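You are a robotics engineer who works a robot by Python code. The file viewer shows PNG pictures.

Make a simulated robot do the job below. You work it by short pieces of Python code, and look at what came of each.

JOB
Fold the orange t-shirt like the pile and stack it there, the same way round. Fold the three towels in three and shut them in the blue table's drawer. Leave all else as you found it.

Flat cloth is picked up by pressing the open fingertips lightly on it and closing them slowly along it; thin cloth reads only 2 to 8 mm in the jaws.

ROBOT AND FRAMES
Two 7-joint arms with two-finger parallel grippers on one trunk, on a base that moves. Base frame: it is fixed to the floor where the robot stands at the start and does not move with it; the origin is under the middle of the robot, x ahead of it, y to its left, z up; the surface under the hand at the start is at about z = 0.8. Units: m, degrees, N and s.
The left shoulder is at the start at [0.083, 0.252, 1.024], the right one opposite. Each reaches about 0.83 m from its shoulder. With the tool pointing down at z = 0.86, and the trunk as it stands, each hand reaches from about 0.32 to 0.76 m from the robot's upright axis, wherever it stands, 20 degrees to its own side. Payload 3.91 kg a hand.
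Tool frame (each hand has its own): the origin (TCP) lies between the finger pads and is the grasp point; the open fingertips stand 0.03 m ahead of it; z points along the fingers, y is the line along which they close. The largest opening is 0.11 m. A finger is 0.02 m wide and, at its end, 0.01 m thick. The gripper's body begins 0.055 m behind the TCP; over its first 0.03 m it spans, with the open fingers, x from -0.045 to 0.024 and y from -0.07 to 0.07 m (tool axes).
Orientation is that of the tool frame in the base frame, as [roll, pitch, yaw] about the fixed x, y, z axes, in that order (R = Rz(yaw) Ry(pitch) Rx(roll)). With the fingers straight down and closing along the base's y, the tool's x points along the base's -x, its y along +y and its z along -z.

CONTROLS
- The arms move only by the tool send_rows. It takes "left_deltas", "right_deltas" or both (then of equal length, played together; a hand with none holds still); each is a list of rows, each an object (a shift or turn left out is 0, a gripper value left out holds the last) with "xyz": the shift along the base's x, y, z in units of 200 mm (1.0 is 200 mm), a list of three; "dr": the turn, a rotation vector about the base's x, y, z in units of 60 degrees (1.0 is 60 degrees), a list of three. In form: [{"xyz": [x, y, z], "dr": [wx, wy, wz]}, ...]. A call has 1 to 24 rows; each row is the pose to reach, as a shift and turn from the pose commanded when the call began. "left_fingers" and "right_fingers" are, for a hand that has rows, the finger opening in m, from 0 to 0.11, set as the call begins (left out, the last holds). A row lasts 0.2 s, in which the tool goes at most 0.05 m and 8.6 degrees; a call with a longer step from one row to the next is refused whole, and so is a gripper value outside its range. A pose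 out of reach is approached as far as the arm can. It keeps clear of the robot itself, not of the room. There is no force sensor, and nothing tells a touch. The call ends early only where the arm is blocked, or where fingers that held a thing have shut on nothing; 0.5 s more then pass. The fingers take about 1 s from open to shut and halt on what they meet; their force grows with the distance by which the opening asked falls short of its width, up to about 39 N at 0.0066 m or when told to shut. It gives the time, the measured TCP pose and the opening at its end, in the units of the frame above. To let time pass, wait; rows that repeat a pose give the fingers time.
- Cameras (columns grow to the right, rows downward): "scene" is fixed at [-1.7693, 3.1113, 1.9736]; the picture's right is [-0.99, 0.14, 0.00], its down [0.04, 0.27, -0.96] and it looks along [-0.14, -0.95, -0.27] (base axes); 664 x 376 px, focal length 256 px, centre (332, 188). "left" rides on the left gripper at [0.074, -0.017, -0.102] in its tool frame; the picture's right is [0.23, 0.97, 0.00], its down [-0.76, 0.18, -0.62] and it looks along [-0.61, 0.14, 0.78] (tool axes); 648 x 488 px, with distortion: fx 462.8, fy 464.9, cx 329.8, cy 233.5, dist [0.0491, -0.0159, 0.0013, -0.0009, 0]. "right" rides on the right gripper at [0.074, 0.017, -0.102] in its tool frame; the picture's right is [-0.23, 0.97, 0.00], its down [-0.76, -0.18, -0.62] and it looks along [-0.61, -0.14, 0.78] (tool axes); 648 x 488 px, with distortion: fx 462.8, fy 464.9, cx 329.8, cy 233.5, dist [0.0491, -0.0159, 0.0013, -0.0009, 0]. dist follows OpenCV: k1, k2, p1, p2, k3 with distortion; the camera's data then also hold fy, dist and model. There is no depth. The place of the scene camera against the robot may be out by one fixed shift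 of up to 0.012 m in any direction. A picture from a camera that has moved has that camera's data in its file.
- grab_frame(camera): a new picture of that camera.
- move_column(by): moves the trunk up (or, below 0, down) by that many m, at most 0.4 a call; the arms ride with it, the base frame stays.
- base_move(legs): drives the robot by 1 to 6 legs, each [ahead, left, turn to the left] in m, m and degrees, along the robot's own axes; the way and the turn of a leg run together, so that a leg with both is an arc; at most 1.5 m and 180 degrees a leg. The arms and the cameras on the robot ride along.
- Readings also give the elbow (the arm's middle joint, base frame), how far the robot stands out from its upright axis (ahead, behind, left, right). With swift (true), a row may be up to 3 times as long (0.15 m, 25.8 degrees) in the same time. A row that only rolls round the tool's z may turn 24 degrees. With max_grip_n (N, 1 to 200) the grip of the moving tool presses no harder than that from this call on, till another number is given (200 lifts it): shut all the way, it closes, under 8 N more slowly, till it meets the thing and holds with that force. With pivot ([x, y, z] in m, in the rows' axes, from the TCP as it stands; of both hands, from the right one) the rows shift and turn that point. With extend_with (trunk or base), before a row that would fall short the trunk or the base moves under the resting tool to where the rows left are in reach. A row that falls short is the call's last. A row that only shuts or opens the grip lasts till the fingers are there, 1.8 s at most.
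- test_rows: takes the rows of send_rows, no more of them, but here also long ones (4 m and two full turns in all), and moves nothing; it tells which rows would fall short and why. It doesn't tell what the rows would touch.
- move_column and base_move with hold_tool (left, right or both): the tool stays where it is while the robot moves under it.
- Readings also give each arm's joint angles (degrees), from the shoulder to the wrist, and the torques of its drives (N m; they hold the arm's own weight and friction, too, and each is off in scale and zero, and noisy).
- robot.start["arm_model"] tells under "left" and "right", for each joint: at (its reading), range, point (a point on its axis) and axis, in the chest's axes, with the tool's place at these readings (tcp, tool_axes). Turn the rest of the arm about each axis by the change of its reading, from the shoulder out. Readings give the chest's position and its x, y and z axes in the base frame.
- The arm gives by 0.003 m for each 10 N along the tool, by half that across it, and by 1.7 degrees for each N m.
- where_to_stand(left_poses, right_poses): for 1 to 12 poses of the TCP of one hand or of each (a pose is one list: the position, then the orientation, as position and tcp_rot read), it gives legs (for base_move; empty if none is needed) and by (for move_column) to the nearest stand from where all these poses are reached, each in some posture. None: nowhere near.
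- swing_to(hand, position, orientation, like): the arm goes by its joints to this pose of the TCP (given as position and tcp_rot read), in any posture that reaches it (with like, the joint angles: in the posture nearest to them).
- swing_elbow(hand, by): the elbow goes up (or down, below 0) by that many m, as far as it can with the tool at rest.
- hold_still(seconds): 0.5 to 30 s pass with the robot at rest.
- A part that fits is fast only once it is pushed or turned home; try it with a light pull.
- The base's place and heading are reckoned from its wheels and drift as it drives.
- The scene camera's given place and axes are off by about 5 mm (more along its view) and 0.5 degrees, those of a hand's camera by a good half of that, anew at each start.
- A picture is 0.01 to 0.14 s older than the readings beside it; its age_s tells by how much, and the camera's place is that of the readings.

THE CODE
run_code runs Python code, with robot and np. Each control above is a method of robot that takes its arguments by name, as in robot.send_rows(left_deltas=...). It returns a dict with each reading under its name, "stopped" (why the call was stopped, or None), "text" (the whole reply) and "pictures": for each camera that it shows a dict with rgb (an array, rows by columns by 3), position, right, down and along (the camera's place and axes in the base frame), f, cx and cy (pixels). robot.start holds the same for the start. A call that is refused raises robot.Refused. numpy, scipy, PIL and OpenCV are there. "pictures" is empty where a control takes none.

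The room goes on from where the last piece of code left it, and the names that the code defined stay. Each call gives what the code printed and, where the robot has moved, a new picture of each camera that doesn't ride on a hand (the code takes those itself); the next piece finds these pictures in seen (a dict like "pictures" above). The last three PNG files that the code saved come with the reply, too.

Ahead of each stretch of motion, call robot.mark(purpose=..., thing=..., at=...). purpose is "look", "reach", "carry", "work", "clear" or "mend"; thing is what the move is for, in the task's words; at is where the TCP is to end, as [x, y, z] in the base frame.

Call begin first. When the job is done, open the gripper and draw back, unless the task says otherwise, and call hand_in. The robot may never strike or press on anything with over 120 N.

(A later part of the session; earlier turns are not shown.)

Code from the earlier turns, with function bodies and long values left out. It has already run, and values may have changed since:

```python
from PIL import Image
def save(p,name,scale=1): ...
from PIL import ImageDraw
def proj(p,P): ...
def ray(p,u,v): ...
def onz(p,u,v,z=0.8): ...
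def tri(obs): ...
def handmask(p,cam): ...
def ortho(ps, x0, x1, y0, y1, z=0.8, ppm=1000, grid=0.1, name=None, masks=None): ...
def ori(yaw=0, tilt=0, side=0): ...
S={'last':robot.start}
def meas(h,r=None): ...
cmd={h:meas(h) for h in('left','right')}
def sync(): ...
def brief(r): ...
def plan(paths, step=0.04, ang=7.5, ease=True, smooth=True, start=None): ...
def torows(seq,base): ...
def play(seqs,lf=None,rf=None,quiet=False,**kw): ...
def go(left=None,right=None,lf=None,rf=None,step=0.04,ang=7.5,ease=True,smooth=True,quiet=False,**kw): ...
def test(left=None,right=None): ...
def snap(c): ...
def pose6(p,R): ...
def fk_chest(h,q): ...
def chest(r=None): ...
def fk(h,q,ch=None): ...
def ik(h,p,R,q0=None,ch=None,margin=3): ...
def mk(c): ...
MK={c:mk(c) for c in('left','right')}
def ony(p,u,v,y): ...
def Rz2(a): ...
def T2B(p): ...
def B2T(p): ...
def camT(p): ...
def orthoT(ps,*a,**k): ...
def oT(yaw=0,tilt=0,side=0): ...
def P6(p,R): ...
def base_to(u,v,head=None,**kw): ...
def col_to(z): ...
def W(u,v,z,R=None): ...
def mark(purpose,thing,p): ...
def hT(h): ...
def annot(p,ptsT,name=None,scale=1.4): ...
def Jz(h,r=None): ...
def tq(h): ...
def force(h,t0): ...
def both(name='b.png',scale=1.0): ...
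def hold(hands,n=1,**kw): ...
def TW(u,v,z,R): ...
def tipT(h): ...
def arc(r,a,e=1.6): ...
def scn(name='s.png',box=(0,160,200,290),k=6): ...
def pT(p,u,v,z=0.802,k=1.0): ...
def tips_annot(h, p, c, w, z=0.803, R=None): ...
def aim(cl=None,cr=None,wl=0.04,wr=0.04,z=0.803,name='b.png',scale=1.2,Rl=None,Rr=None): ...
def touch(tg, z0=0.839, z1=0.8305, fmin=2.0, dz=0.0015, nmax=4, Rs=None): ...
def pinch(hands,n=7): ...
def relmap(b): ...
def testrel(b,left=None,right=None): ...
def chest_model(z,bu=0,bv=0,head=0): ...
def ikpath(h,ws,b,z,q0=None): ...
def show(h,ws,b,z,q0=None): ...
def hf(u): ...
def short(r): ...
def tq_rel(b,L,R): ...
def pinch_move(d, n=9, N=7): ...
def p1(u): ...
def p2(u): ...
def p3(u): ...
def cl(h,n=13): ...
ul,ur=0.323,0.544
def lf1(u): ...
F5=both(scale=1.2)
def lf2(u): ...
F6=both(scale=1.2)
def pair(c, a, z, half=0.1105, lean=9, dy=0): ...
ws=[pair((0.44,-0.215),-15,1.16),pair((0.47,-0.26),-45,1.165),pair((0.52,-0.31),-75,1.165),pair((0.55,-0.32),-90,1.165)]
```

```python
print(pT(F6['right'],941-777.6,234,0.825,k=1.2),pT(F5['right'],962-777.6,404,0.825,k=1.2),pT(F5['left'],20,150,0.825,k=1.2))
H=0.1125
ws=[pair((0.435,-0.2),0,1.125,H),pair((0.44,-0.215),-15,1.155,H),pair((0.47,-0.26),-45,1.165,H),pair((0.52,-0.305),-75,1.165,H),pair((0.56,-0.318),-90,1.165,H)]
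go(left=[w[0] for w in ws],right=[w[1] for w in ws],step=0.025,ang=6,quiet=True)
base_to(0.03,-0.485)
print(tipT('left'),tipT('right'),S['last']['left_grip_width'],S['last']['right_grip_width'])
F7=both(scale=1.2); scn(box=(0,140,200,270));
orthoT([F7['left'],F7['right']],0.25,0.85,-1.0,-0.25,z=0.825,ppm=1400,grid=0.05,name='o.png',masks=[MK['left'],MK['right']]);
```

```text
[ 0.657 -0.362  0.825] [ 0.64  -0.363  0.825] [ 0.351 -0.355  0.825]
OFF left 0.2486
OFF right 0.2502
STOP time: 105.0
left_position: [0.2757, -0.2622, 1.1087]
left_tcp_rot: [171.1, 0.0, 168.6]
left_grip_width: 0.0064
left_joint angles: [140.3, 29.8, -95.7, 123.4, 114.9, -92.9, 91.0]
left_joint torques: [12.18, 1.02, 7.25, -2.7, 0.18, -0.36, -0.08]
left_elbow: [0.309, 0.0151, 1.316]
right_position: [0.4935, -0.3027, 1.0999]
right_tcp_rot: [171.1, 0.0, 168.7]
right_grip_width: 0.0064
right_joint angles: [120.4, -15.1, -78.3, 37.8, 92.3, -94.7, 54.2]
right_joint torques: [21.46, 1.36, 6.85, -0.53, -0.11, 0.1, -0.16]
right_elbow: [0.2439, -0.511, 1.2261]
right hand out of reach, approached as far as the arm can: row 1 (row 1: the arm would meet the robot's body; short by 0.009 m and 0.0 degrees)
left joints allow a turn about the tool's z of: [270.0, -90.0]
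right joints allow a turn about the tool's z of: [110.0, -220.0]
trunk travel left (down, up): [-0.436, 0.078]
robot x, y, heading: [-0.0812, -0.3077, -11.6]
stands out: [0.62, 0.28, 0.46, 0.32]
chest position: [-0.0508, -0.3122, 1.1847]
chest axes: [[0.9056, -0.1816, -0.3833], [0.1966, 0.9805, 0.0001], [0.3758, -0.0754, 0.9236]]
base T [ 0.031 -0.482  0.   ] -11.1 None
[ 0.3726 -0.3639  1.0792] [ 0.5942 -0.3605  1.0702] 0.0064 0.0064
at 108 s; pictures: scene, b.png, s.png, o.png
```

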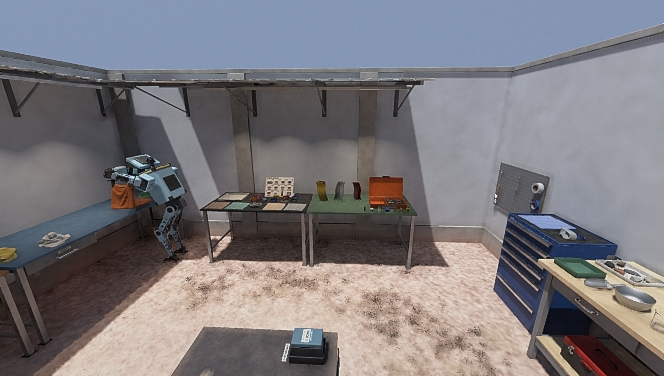

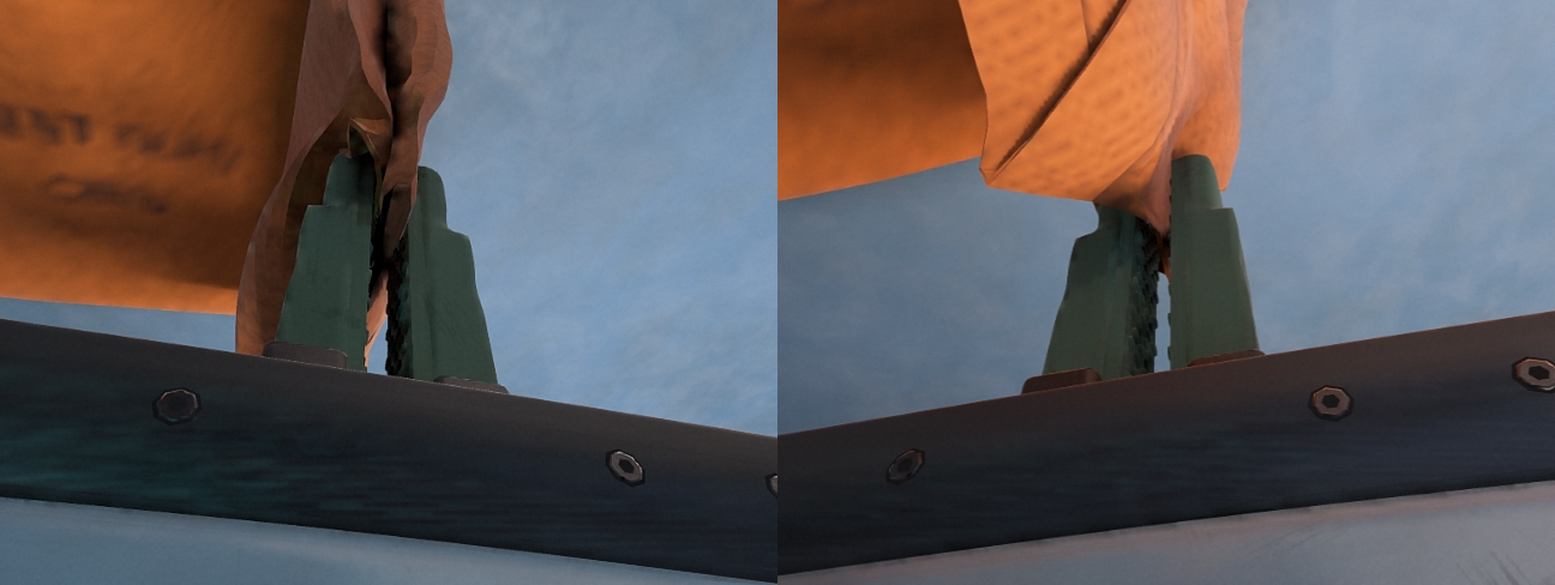

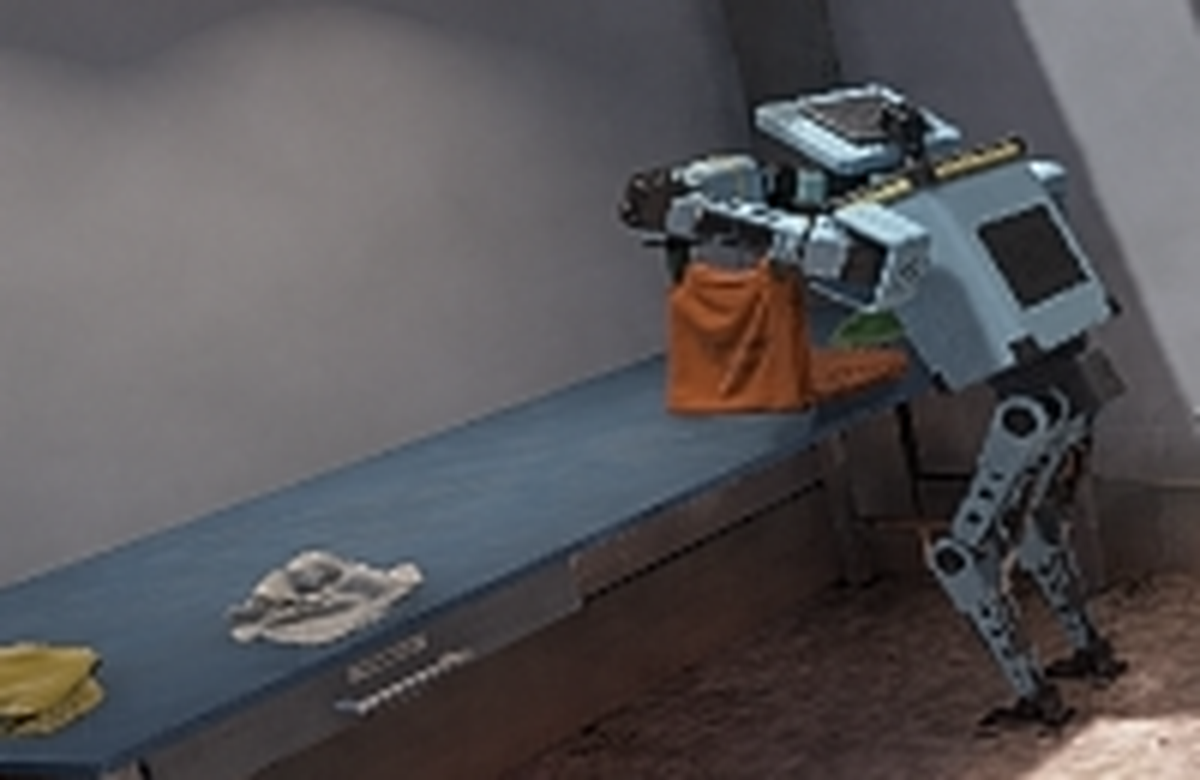

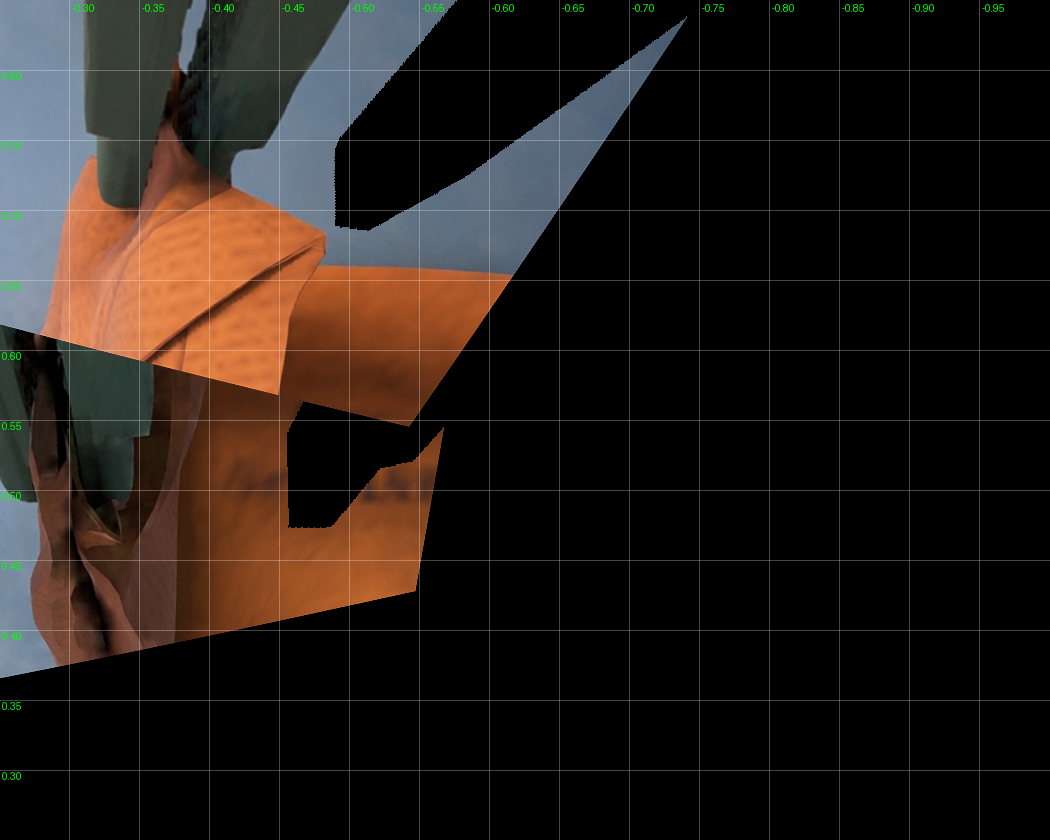

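```python
class Halt(Exception): pass
def pretest(seqs):
    N=len(next(iter(seqs.values()))); idx=np.unique(np.linspace(0,N-1,min(N,24)).round().astype(int))
    r=robot.test_rows(**{h+'_deltas':torows([s[i] for i in idx],cmd[h]) for h,s in seqs.items()})
    return None if 'every row is in reach' in r['text'] else r['text']
def play(seqs,lf=None,rf=None,quiet=False,check=True,**kw):
    if check:
        t=pretest(seqs)
        if t: raise Halt('not moved: '+t)
    N=len(next(iter(seqs.values()))); k=int(np.ceil(N/24)); per=int(np.ceil(N/k))
    for i in range(0,N,per):
        a={h+'_deltas':torows(s[i:i+per],cmd[h]) for h,s in seqs.items()}
        if i==0:
            if lf is not None:a['left_fingers']=lf
            if rf is not None:a['right_fingers']=rf
        r=robot.send_rows(**a,**kw); S['last']=r
        bad=False
        for h,s in seqs.items():
            cmd[h]=s[i:i+per][-1]
            if np.linalg.norm(meas(h)[0]-cmd[h][0])>0.015: bad=True
        if r['stopped'] or bad or 'out of reach' in r['text']:
            sync(); raise Halt(r['text'])
    if not quiet: brief(r)
    return True
sync()
ws=[pair((0.485,-0.372),-5,1.11,H),pair((0.495,-0.39),-18,1.155,H),pair((0.53,-0.43),-45,1.165,H),pair((0.585,-0.47),-75,1.165,H),pair((0.62,-0.486),-90,1.16,H)]
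go(left=[w[0] for w in ws],right=[w[1] for w in ws],step=0.025,ang=6)
F8=both(scale=1.2); scn(box=(0,140,200,270));
orthoT([F8['left'],F8['right']],0.25,0.85,-1.1,-0.25,z=0.825,ppm=1400,grid=0.05,name='o.png');
```

```text
t=112.5 stopped=None
 left p=[0.5296, -0.4875, 1.1893] rot=[171.2, -0.1, 78.6] w=0.0061 q=[133.3, 17.9, -88.4, 68.6, 98.7, -99.0, -38.8]
 right p=[0.4853, -0.7078, 1.1897] rot=[170.8, 0.1, 78.7] w=0.0064 q=[128.3, 19.1, -79.5, 70.4, 91.6, -104.1, 142.2]
 base=[-0.0648, -0.4791, -11.1] chest=[-0.0337, -0.4871, 1.1845] trunk=[-0.437, 0.078]
at 113 s; pictures: scene, b.png, s.png, o.png
```

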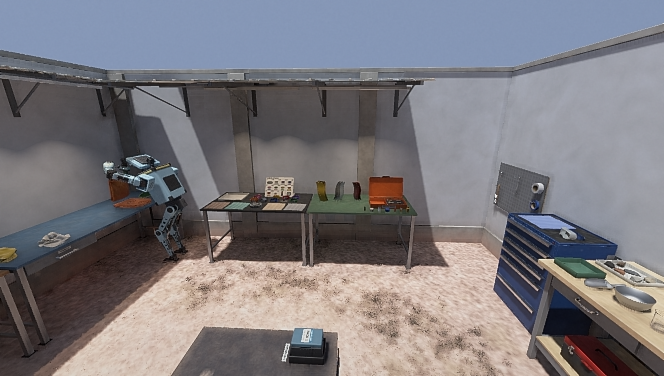

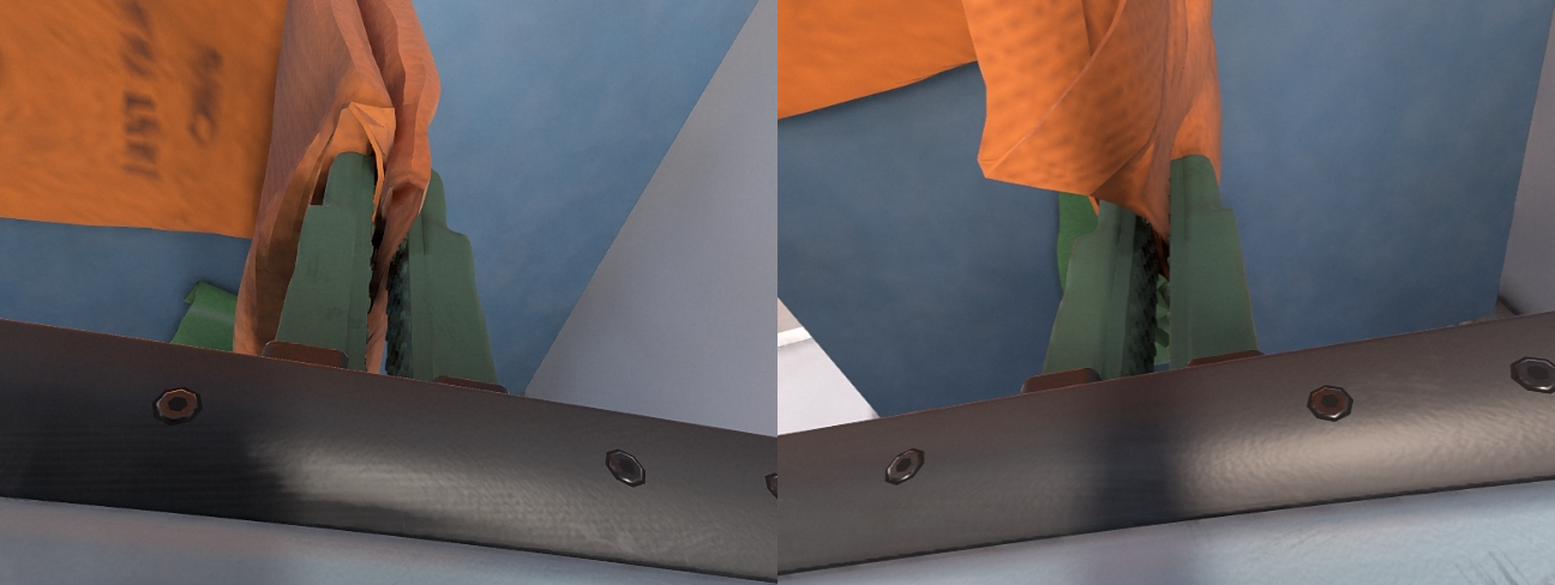

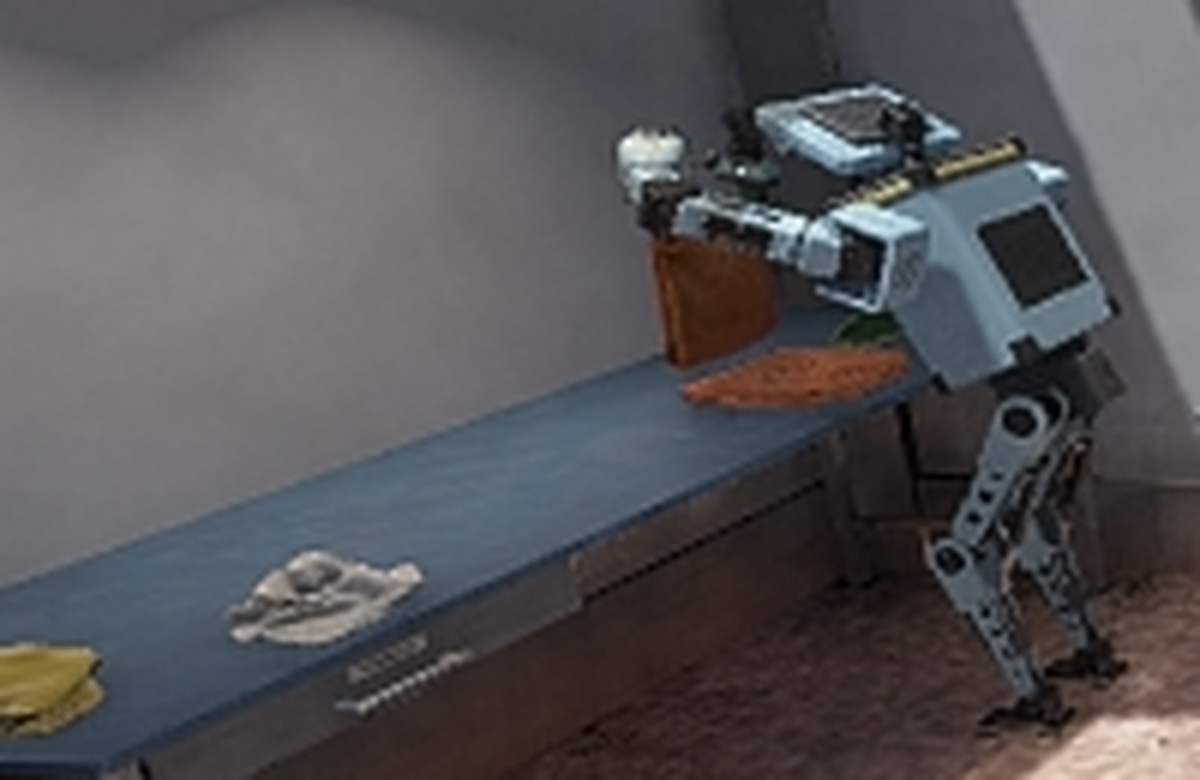

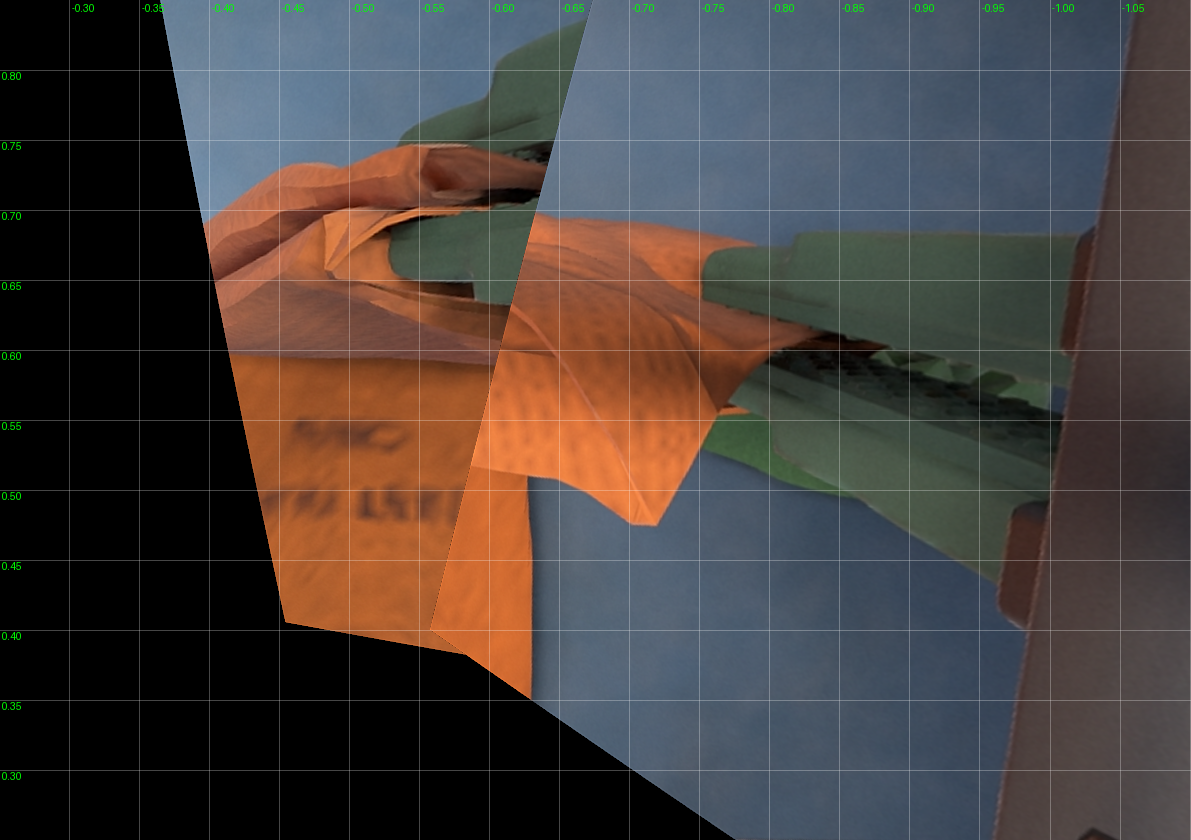

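```python
vc=-0.49
ws=[pair((0.652,vc),-90,1.135,H,9),pair((0.645,vc),-90,1.10,H,9),pair((0.60,vc),-90,1.07,H,9),pair((0.525,vc),-90,1.012,H,8),pair((0.445,vc),-90,0.94,H,7),pair((0.40,vc),-90,0.885,H,5),pair((0.38,vc),-90,0.848,H,4)]
t=pretest(plan({'left':[w[0] for w in ws],'right':[w[1] for w in ws]})); print(t)
if t is None:
    go(left=[w[0] for w in ws[:6]],right=[w[1] for w in ws[:6]],step=0.025)
    F9=both(scale=1.2); scn(box=(0,140,200,270));
    orthoT([F9['left'],F9['right']],0.2,0.75,-0.8,-0.25,z=0.828,ppm=1400,grid=0.05,name='o.png');
```

```text
None
t=117.3 stopped=None
 left p=[0.3146, -0.4486, 0.9145] rot=[174.9, 0.2, 78.5] w=0.0061 q=[111.4, 32.9, -103.2, 126.8, 75.6, -79.8, 5.4]
 right p=[0.2701, -0.6686, 0.9147] rot=[174.8, 0.0, 78.6] w=0.0064 q=[74.5, 32.3, -64.2, 128.4, 60.4, -110.5, 172.7]
 base=[-0.0648, -0.4791, -11.1] chest=[-0.0337, -0.4872, 1.1847] trunk=[-0.437, 0.078]
at 118 s; pictures: scene, b.png, s.png, o.png
```

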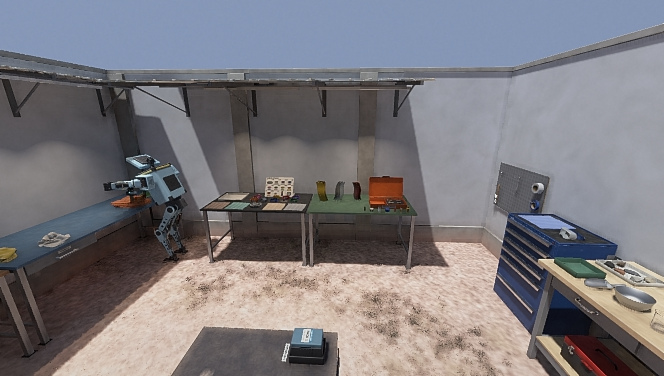

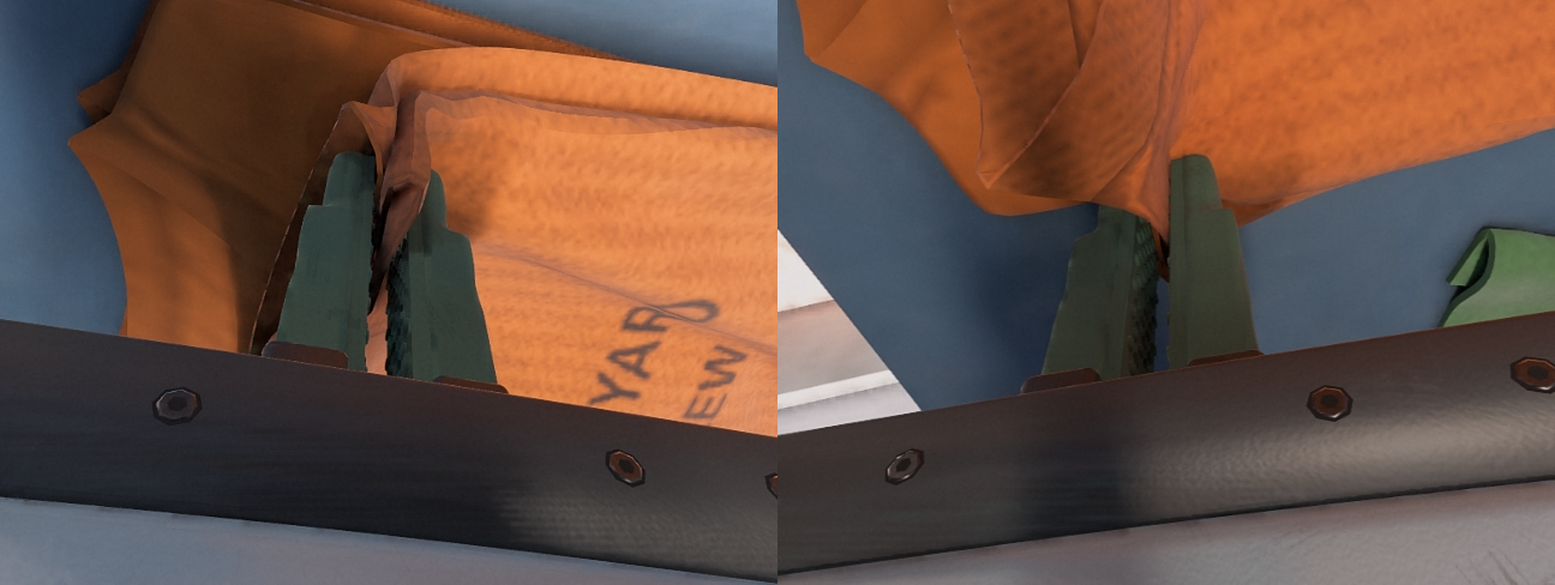

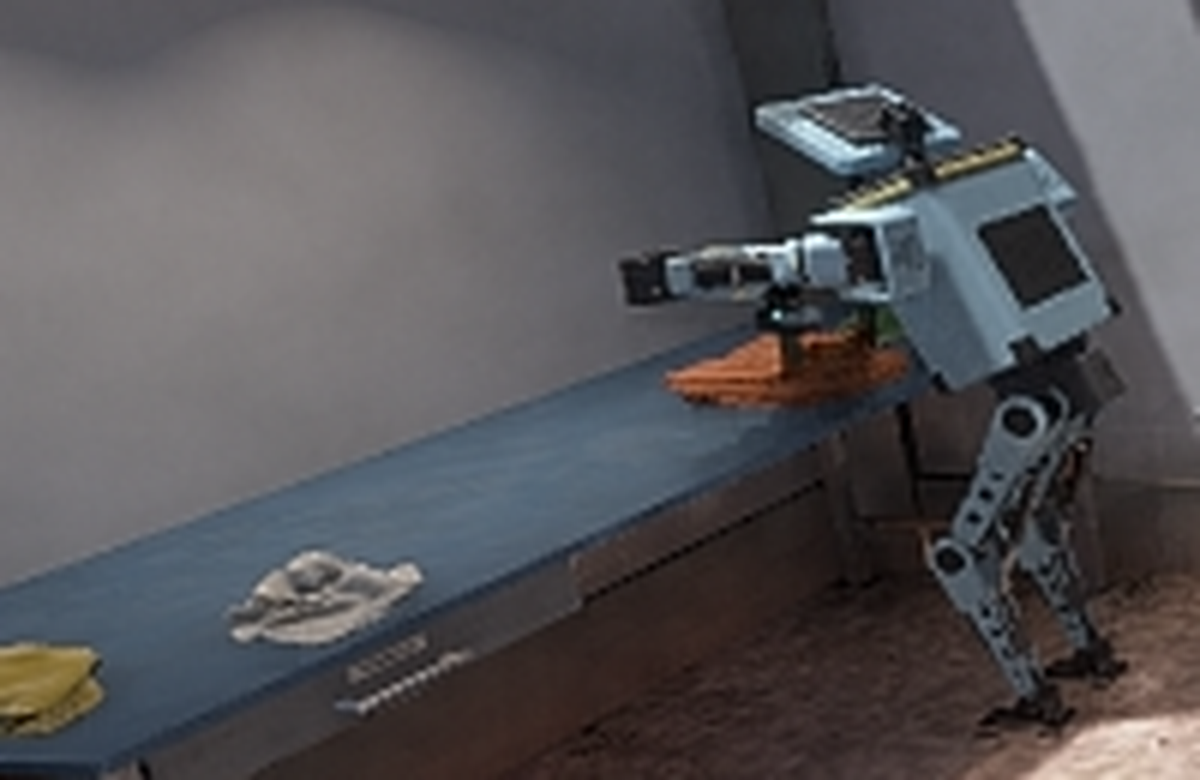

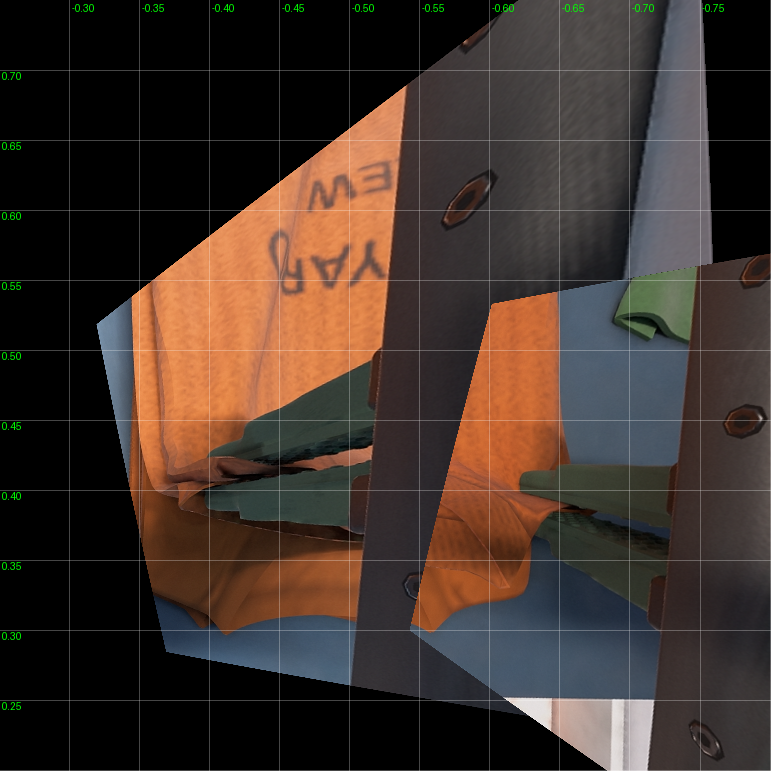

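```python
vc=-0.487
ws=[pair((0.385,vc),-90,0.862,H,3),pair((0.372,vc),-90,0.843,H,0)]
t0={h:tq(h) for h in cmd}
go(left=[w[0] for w in ws],right=[w[1] for w in ws],step=0.02)
print(tipT('left'),tipT('right'),force('left',t0['left']),force('right',t0['right']))
G1=both('a.png',scale=1.2)
mark('clear','orange t-shirt on the pile',[0.4,-0.487,0.98])
ws=[pair((0.368,vc),-90,0.843,H,-1),pair((0.345,vc),-90,0.846,H,-6)]
go(left=[w[0] for w in ws],right=[w[1] for w in ws],step=0.008,ang=2,lf=0.06,rf=0.06,quiet=True)
G2=both(scale=1.2)
```

```text
t=118.9 stopped=None
 left p=[0.2916, -0.4404, 0.8763] rot=[179.5, 0.2, 78.5] w=0.0070 q=[106.4, 33.0, -105.6, 126.5, 73.8, -77.9, 5.5]
 right p=[0.2487, -0.661, 0.8783] rot=[179.2, -0.2, 78.5] w=0.0067 q=[69.7, 32.5, -66.4, 127.6, 58.8, -108.2, 172.6]
 base=[-0.0647, -0.4791, -11.1] chest=[-0.0338, -0.487, 1.185] trunk=[-0.437, 0.078]
[ 0.3732 -0.3742  0.8463] [ 0.3749 -0.5987  0.8483] (array([ 3.8, -1.5,  7.6]), 10.6) (array([11.5,  2.1, 12.2]), 20.1)
at 120 s; pictures: scene, a.png, b.png
```

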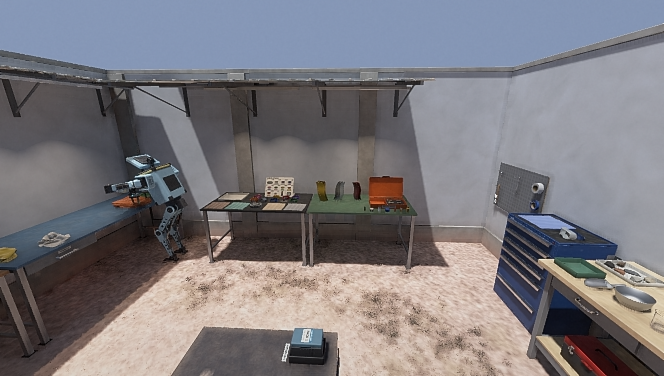

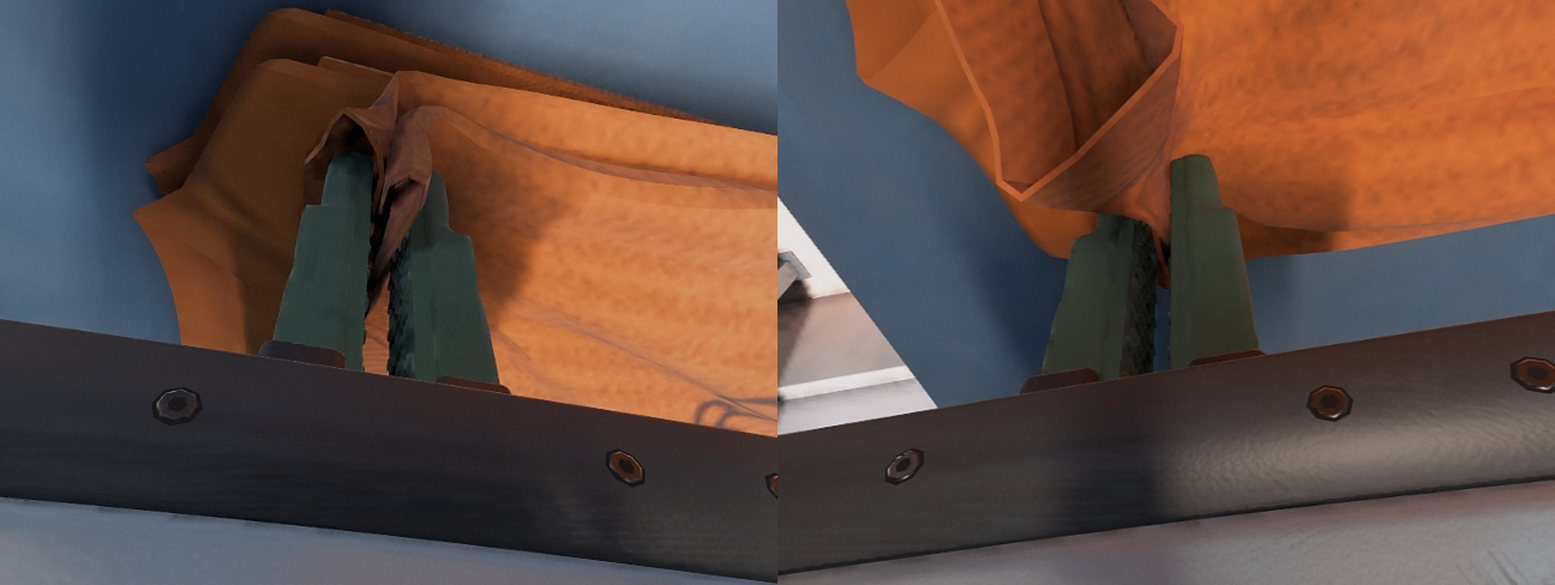

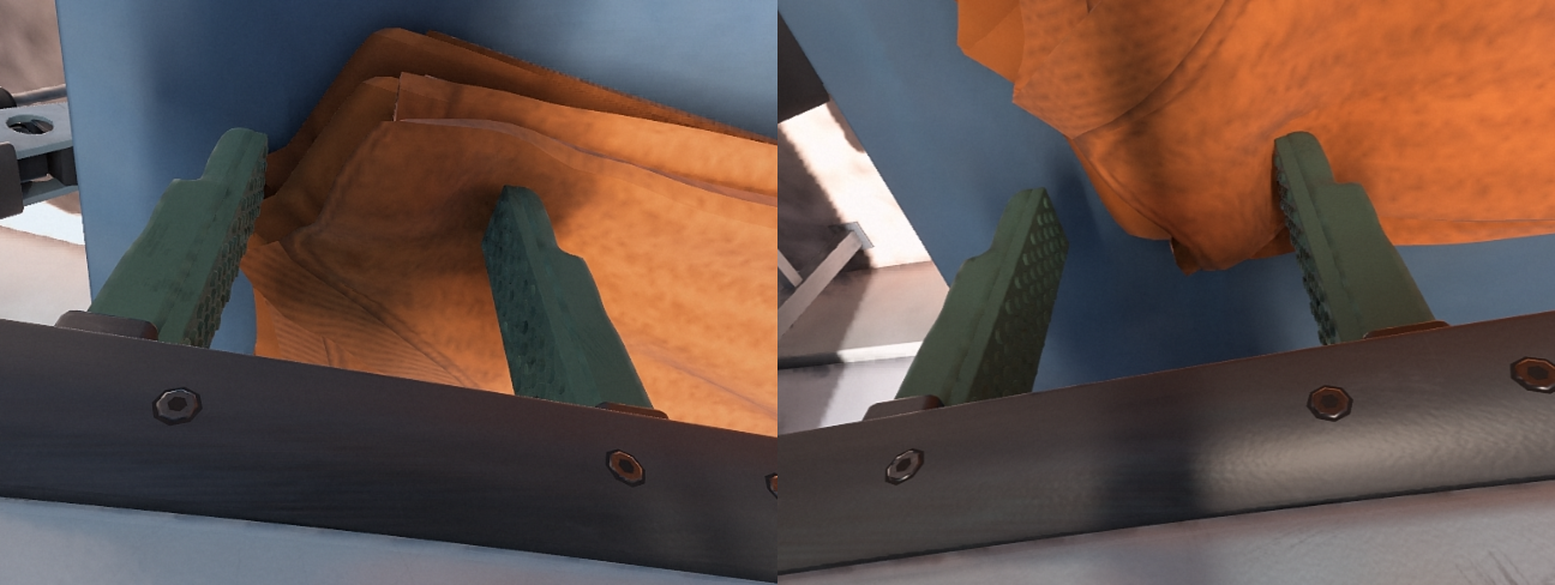

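```python
go(left=[W(0.355,-0.37,0.93,oT(-90,0,-4)),W(0.46,-0.30,1.17,oT(-85))],right=[W(0.355,-0.60,0.93,oT(-86,0,-4)),W(0.50,-0.66,1.17,oT(-78))],lf=0.11,rf=0.11,step=0.045)
G3=both(scale=1.2)
orthoT([G3['left']],0.2,0.8,-0.75,-0.25,z=0.85,ppm=1500,grid=0.05,name='o.png');
orthoT([G3['right']],0.2,1.05,-1.3,-0.6,z=0.81,ppm=1200,grid=0.05,name='o2.png');
```

```text
Traceback (most recent call last):
  File "code50", line 2, in <module>
    go(left=[W(0.355,-0.37,0.93,oT(-90,0,-4)),W(0.46,-0.30,1.17,oT(-85))],right=[W(0.355,-0.60,0.93,oT(-86,0,-4)),W(0.50,-0.66,1.17,oT(-78))],lf=0.11,rf=0.11,step=0.045)
    ~~^^^^^^^^^^^^^^^^^^^^^^^^^^^^^^^^^^^^^^^^^^^^^^^^^^^^^^^^^^^^^^^^^^^^^^^^^^^^^^^^^^^^^^^^^^^^^^^^^^^^^^^^^^^^^^^^^^^^^^^^^^^^^^^^^^^^^^^^^^^^^^^^^^^^^^^^^^^^^^^^^^^
  File "code3", line 70, in go
    return play(plan(paths,step,ang,ease,smooth),lf,rf,quiet,**kw)
  File "code47", line 10, in play
    if t: raise Halt('not moved: '+t)
          ^^^^^^^^^^^^^^^^^^^^^^^^^^^
Halt: not moved: right hand would fall short: row 2, 3, 4, 5 (row 2: joint 6, 7 at its end (1 is at the shoulder); short by 0.044 m and 3.0 degrees; another posture of the arm reaches the last pose; with extend_with the robot looks for a place from which the rows are in reach)
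at 121 s; pictures: scene
```

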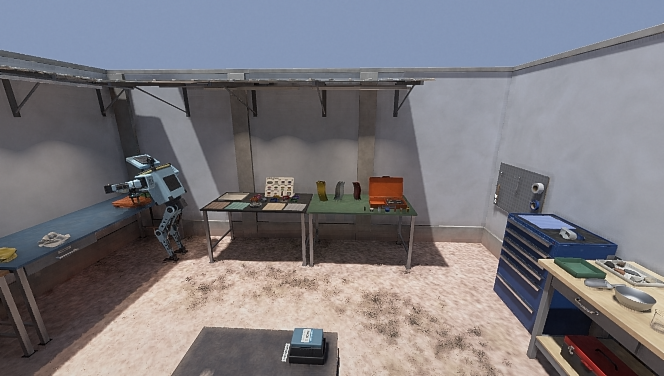

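```python
def chk(left=None,right=None,**k):
    t=pretest(plan({h:w for h,w in(('left',left),('right',right)) if w is not None},**k)); print(t); return t is None
Lw=[W(0.352,-0.372,0.90,oT(-90,0,-4)),W(0.39,-0.35,0.98,oT(-88,0,0)),W(0.47,-0.30,1.16,oT(-85))]
for Rw in ([W(0.355,-0.603,0.90,oT(-84,0,-4)),W(0.41,-0.63,0.98,oT(-74,0,2)),W(0.52,-0.68,1.15,oT(-70,0,4))],
           [W(0.355,-0.603,0.90,oT(-80,0,-2)),W(0.43,-0.63,0.98,oT(-65,0,4)),W(0.54,-0.68,1.13,oT(-60,0,8))]):
    if chk(Lw,Rw): break
go(left=Lw,right=Rw,lf=0.06,rf=0.06,step=0.045)
G3=both(scale=1.2)
orthoT([G3['left']],0.2,0.8,-0.75,-0.25,z=0.85,ppm=1500,grid=0.05,name='o.png');
orthoT([G3['right']],0.2,1.05,-1.3,-0.6,z=0.81,ppm=1200,grid=0.05,name='o2.png');
```

```text
None
t=123.0 stopped=None
 left p=[0.4011, -0.3864, 1.1606] rot=[-179.9, 0.2, 83.4] w=0.0603 q=[133.2, 41.1, -85.9, 106.4, 110.5, -102.1, -17.5]
 right p=[0.3752, -0.7688, 1.15] rot=[175.9, -0.2, 98.7] w=0.0597 q=[127.2, 41.2, -81.8, 100.1, 101.9, -102.2, 131.4]
 base=[-0.0648, -0.4791, -11.1] chest=[-0.0344, -0.487, 1.1856] trunk=[-0.437, 0.078]
at 123 s; pictures: scene, b.png, o.png, o2.png
```

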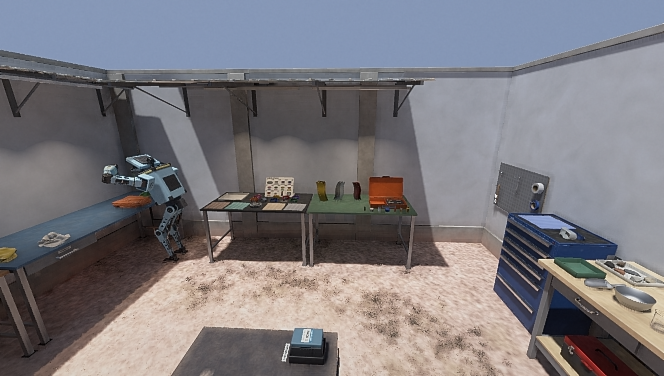

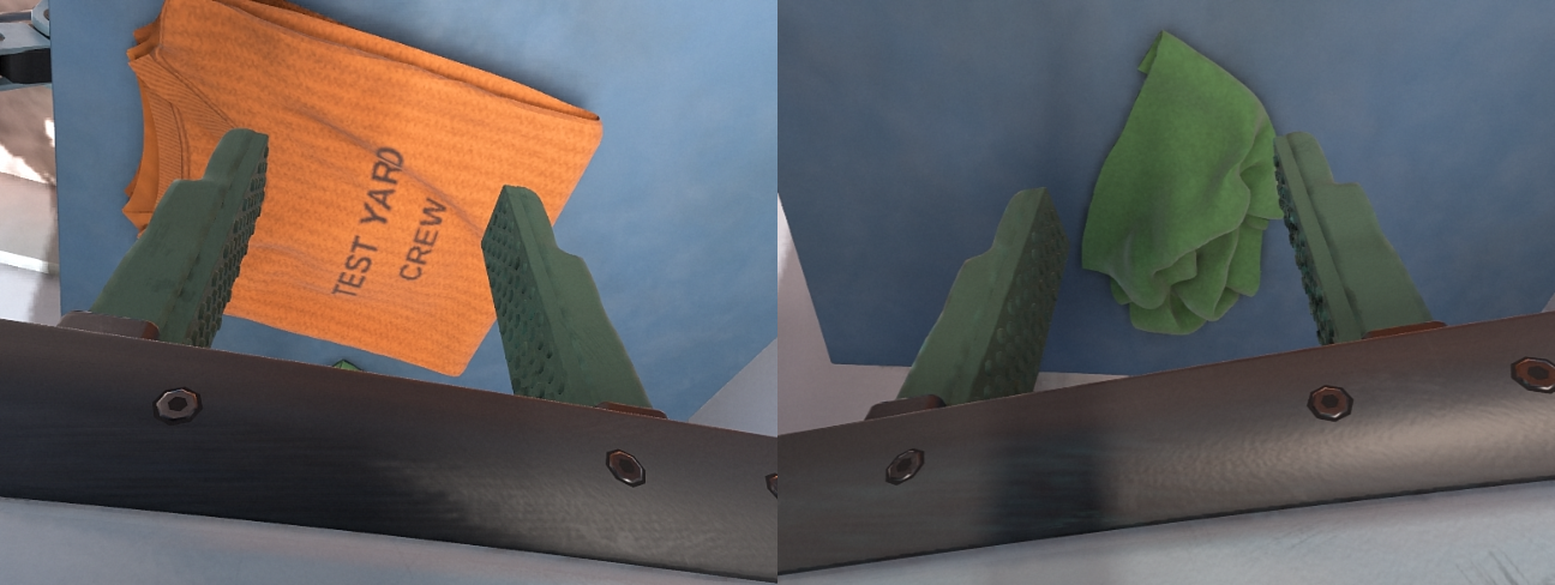

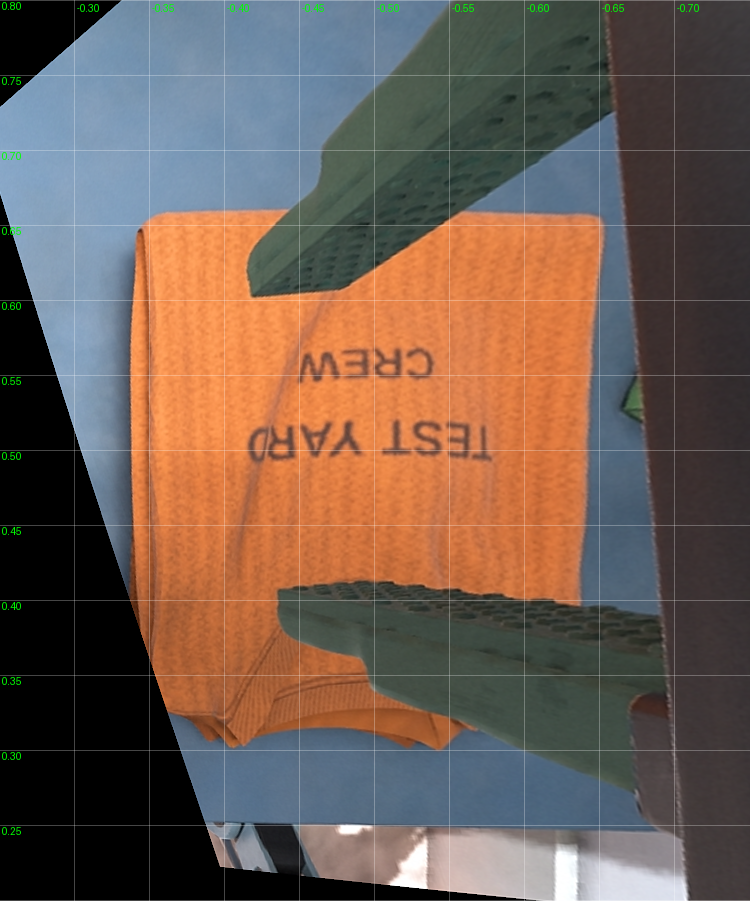

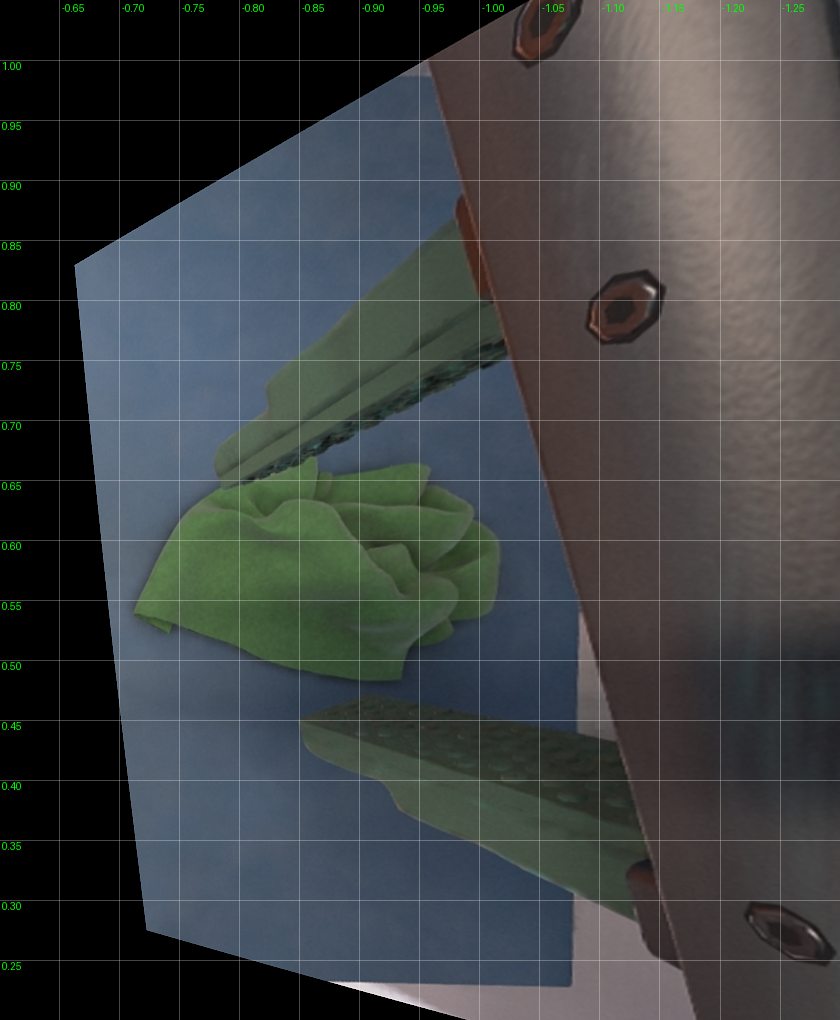

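```python
def zoom(p,box,k=4,name='z.png',gain=1.0,grid=20):
    a=p['rgb'][box[1]:box[3],box[0]:box[2]].astype(float)
    a=np.clip(255*(a/255)**(1/gain),0,255).astype(np.uint8)
    im=Image.fromarray(a).resize((a.shape[1]*k,a.shape[0]*k),Image.LANCZOS); d=ImageDraw.Draw(im)
    if grid:
        for x in range(-(-box[0]//grid)*grid,box[2],grid): d.text(((x-box[0])*k,0),str(x),fill=(255,255,0)); d.line([((x-box[0])*k,10),((x-box[0])*k,18)],fill=(255,255,0))
        for y in range(-(-box[1]//grid)*grid,box[3],grid): d.text((0,(y-box[1])*k),str(y),fill=(255,255,0)); d.line([(18,(y-box[1])*k),(26,(y-box[1])*k)],fill=(255,255,0))
    im.save(name); return im
def avg(c,n=4):
    ps=[snap(c) for i in range(n)]; p=dict(ps[-1]); p['rgb']=np.mean([q['rgb'] for q in ps],0).round().astype(np.uint8); return p
pr=avg('right')
zoom(pr,(230,10,450,300),4,'z.png',1.5)
zoom(F9['right'],(520,160,648,290),6,'z2.png',1.3);
```

```text
at 123 s; pictures: z.png, z2.png
```

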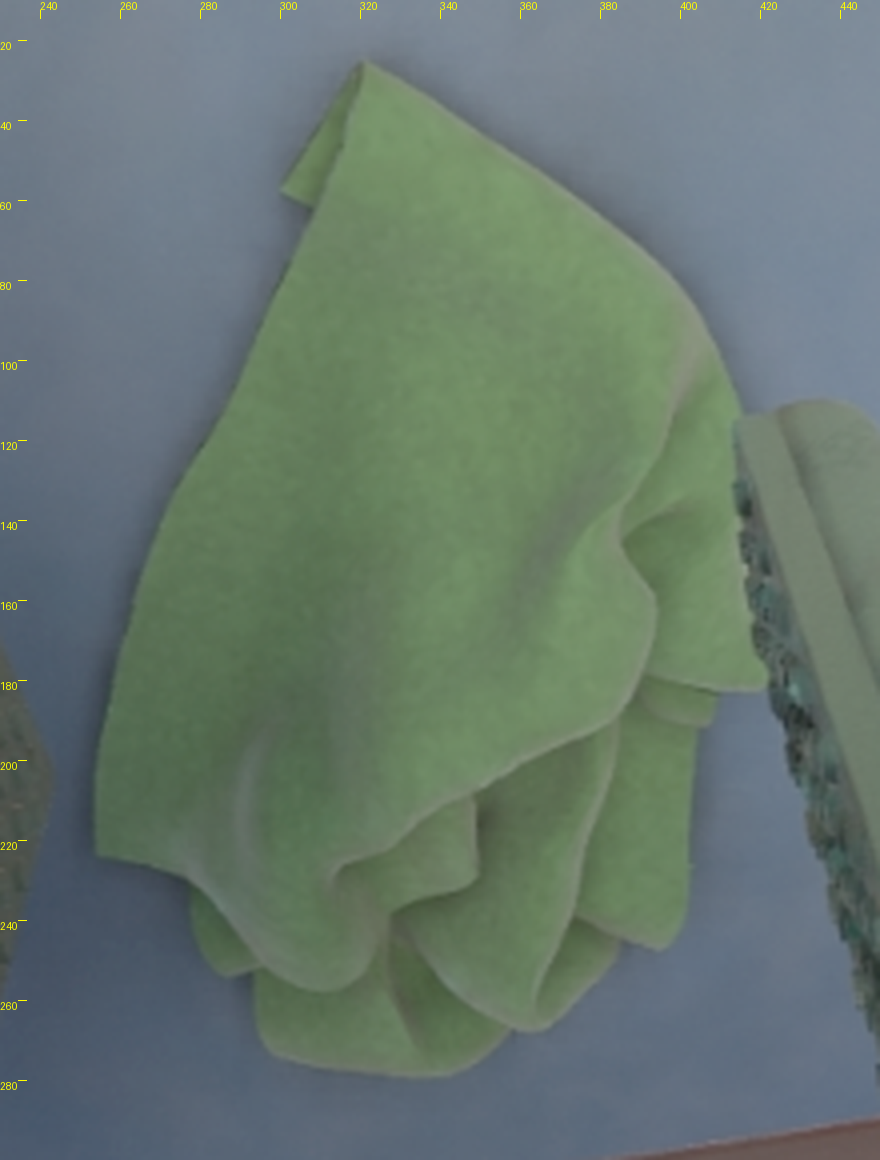

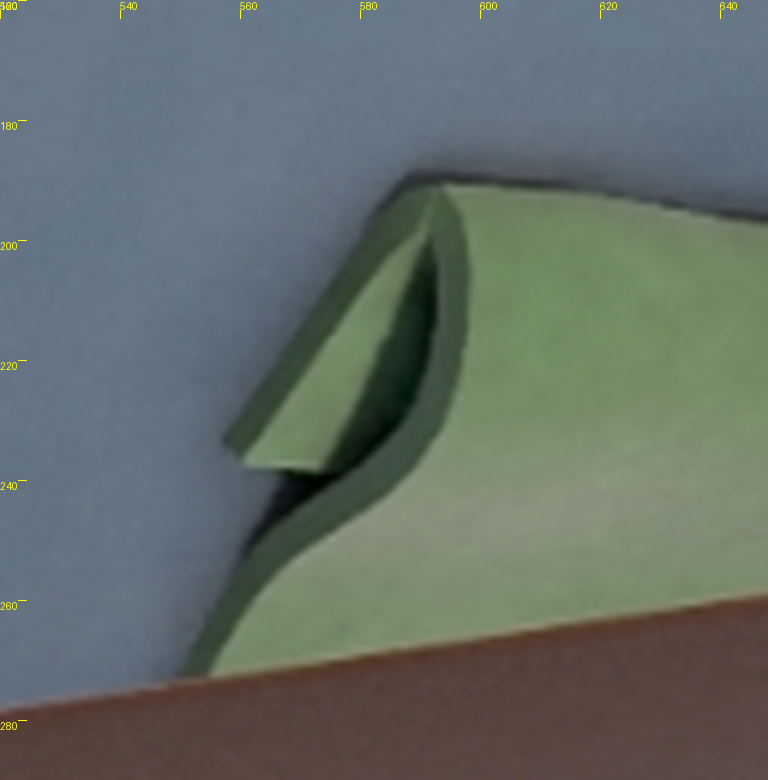

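```python
print('A',pT(pr,254,223,0.805),'apex',pT(pr,321,26,0.808),'B',pT(pr,300,58,0.803),'edge',pT(pr,258,170,0.805),'other edge',pT(pr,277,229,0.808))
print(tri([(pr,321,26),(F9['right'],593,190)]),B2T(tri([(pr,321,26),(F9['right'],593,190)])[0]))
sc=avg('scene'); scT=camT(sc)
def onu(p,a,b,u):
    d=ray(p,a,b); return (p['position']+d*(u-p['position'][0])/d[0]).round(3)
zoom(sc,(0,215,130,300),10,'z.png',1.5,10)
print('dark table leg',pT(sc,212,263,0.0),'top corner',pT(sc,200,209,0.8))
for nm,a,b in[('edge',17,268),('edge',96,229),('drawer TR',96,232),('drawer BR',97,241),('drawer BL',26,276),('handle L',57,258),('handle R',79,249)]:
    print(nm,pT(sc,a,b,0.8),onu(scT,a,b,0.26),onu(scT,a,b,0.30))
```

```text
A [ 0.484 -0.937  0.805] apex [ 0.54  -0.712  0.808] B [ 0.523 -0.743  0.803] edge [ 0.487 -0.865  0.805] other edge [ 0.512 -0.942  0.808]
(array([ 0.38922346, -0.80664983,  0.79831506]), [array([ 0.7, -0.6]), array([-1.2,  1.1])]) [ 0.5409848  -0.7138027   0.79831506]
dark table leg [-0.5  -0.34  0.  ] top corner [-0.446 -0.336  0.8  ]
edge [0.272 1.053 0.8  ] [0.26  1.06  0.805] [0.3   1.035 0.787]
edge [0.331 0.323 0.8  ] [0.26  0.386 0.831] [0.3   0.351 0.814]
drawer TR [0.262 0.393 0.8  ] [0.26  0.394 0.801] [0.3   0.359 0.783]
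drawer BR [0.063 0.582 0.8  ] [0.26  0.409 0.704] [0.3   0.374 0.685]
drawer BL [0.072 1.148 0.8  ] [0.26  1.027 0.709] [0.3   1.001 0.689]
handle L [0.115 0.894 0.8  ] [0.26  0.788 0.731] [0.3   0.758 0.712]
handle R [0.082 0.738 0.8  ] [0.26  0.594 0.714] [0.3   0.562 0.695]
at 123 s; pictures: z.png
```

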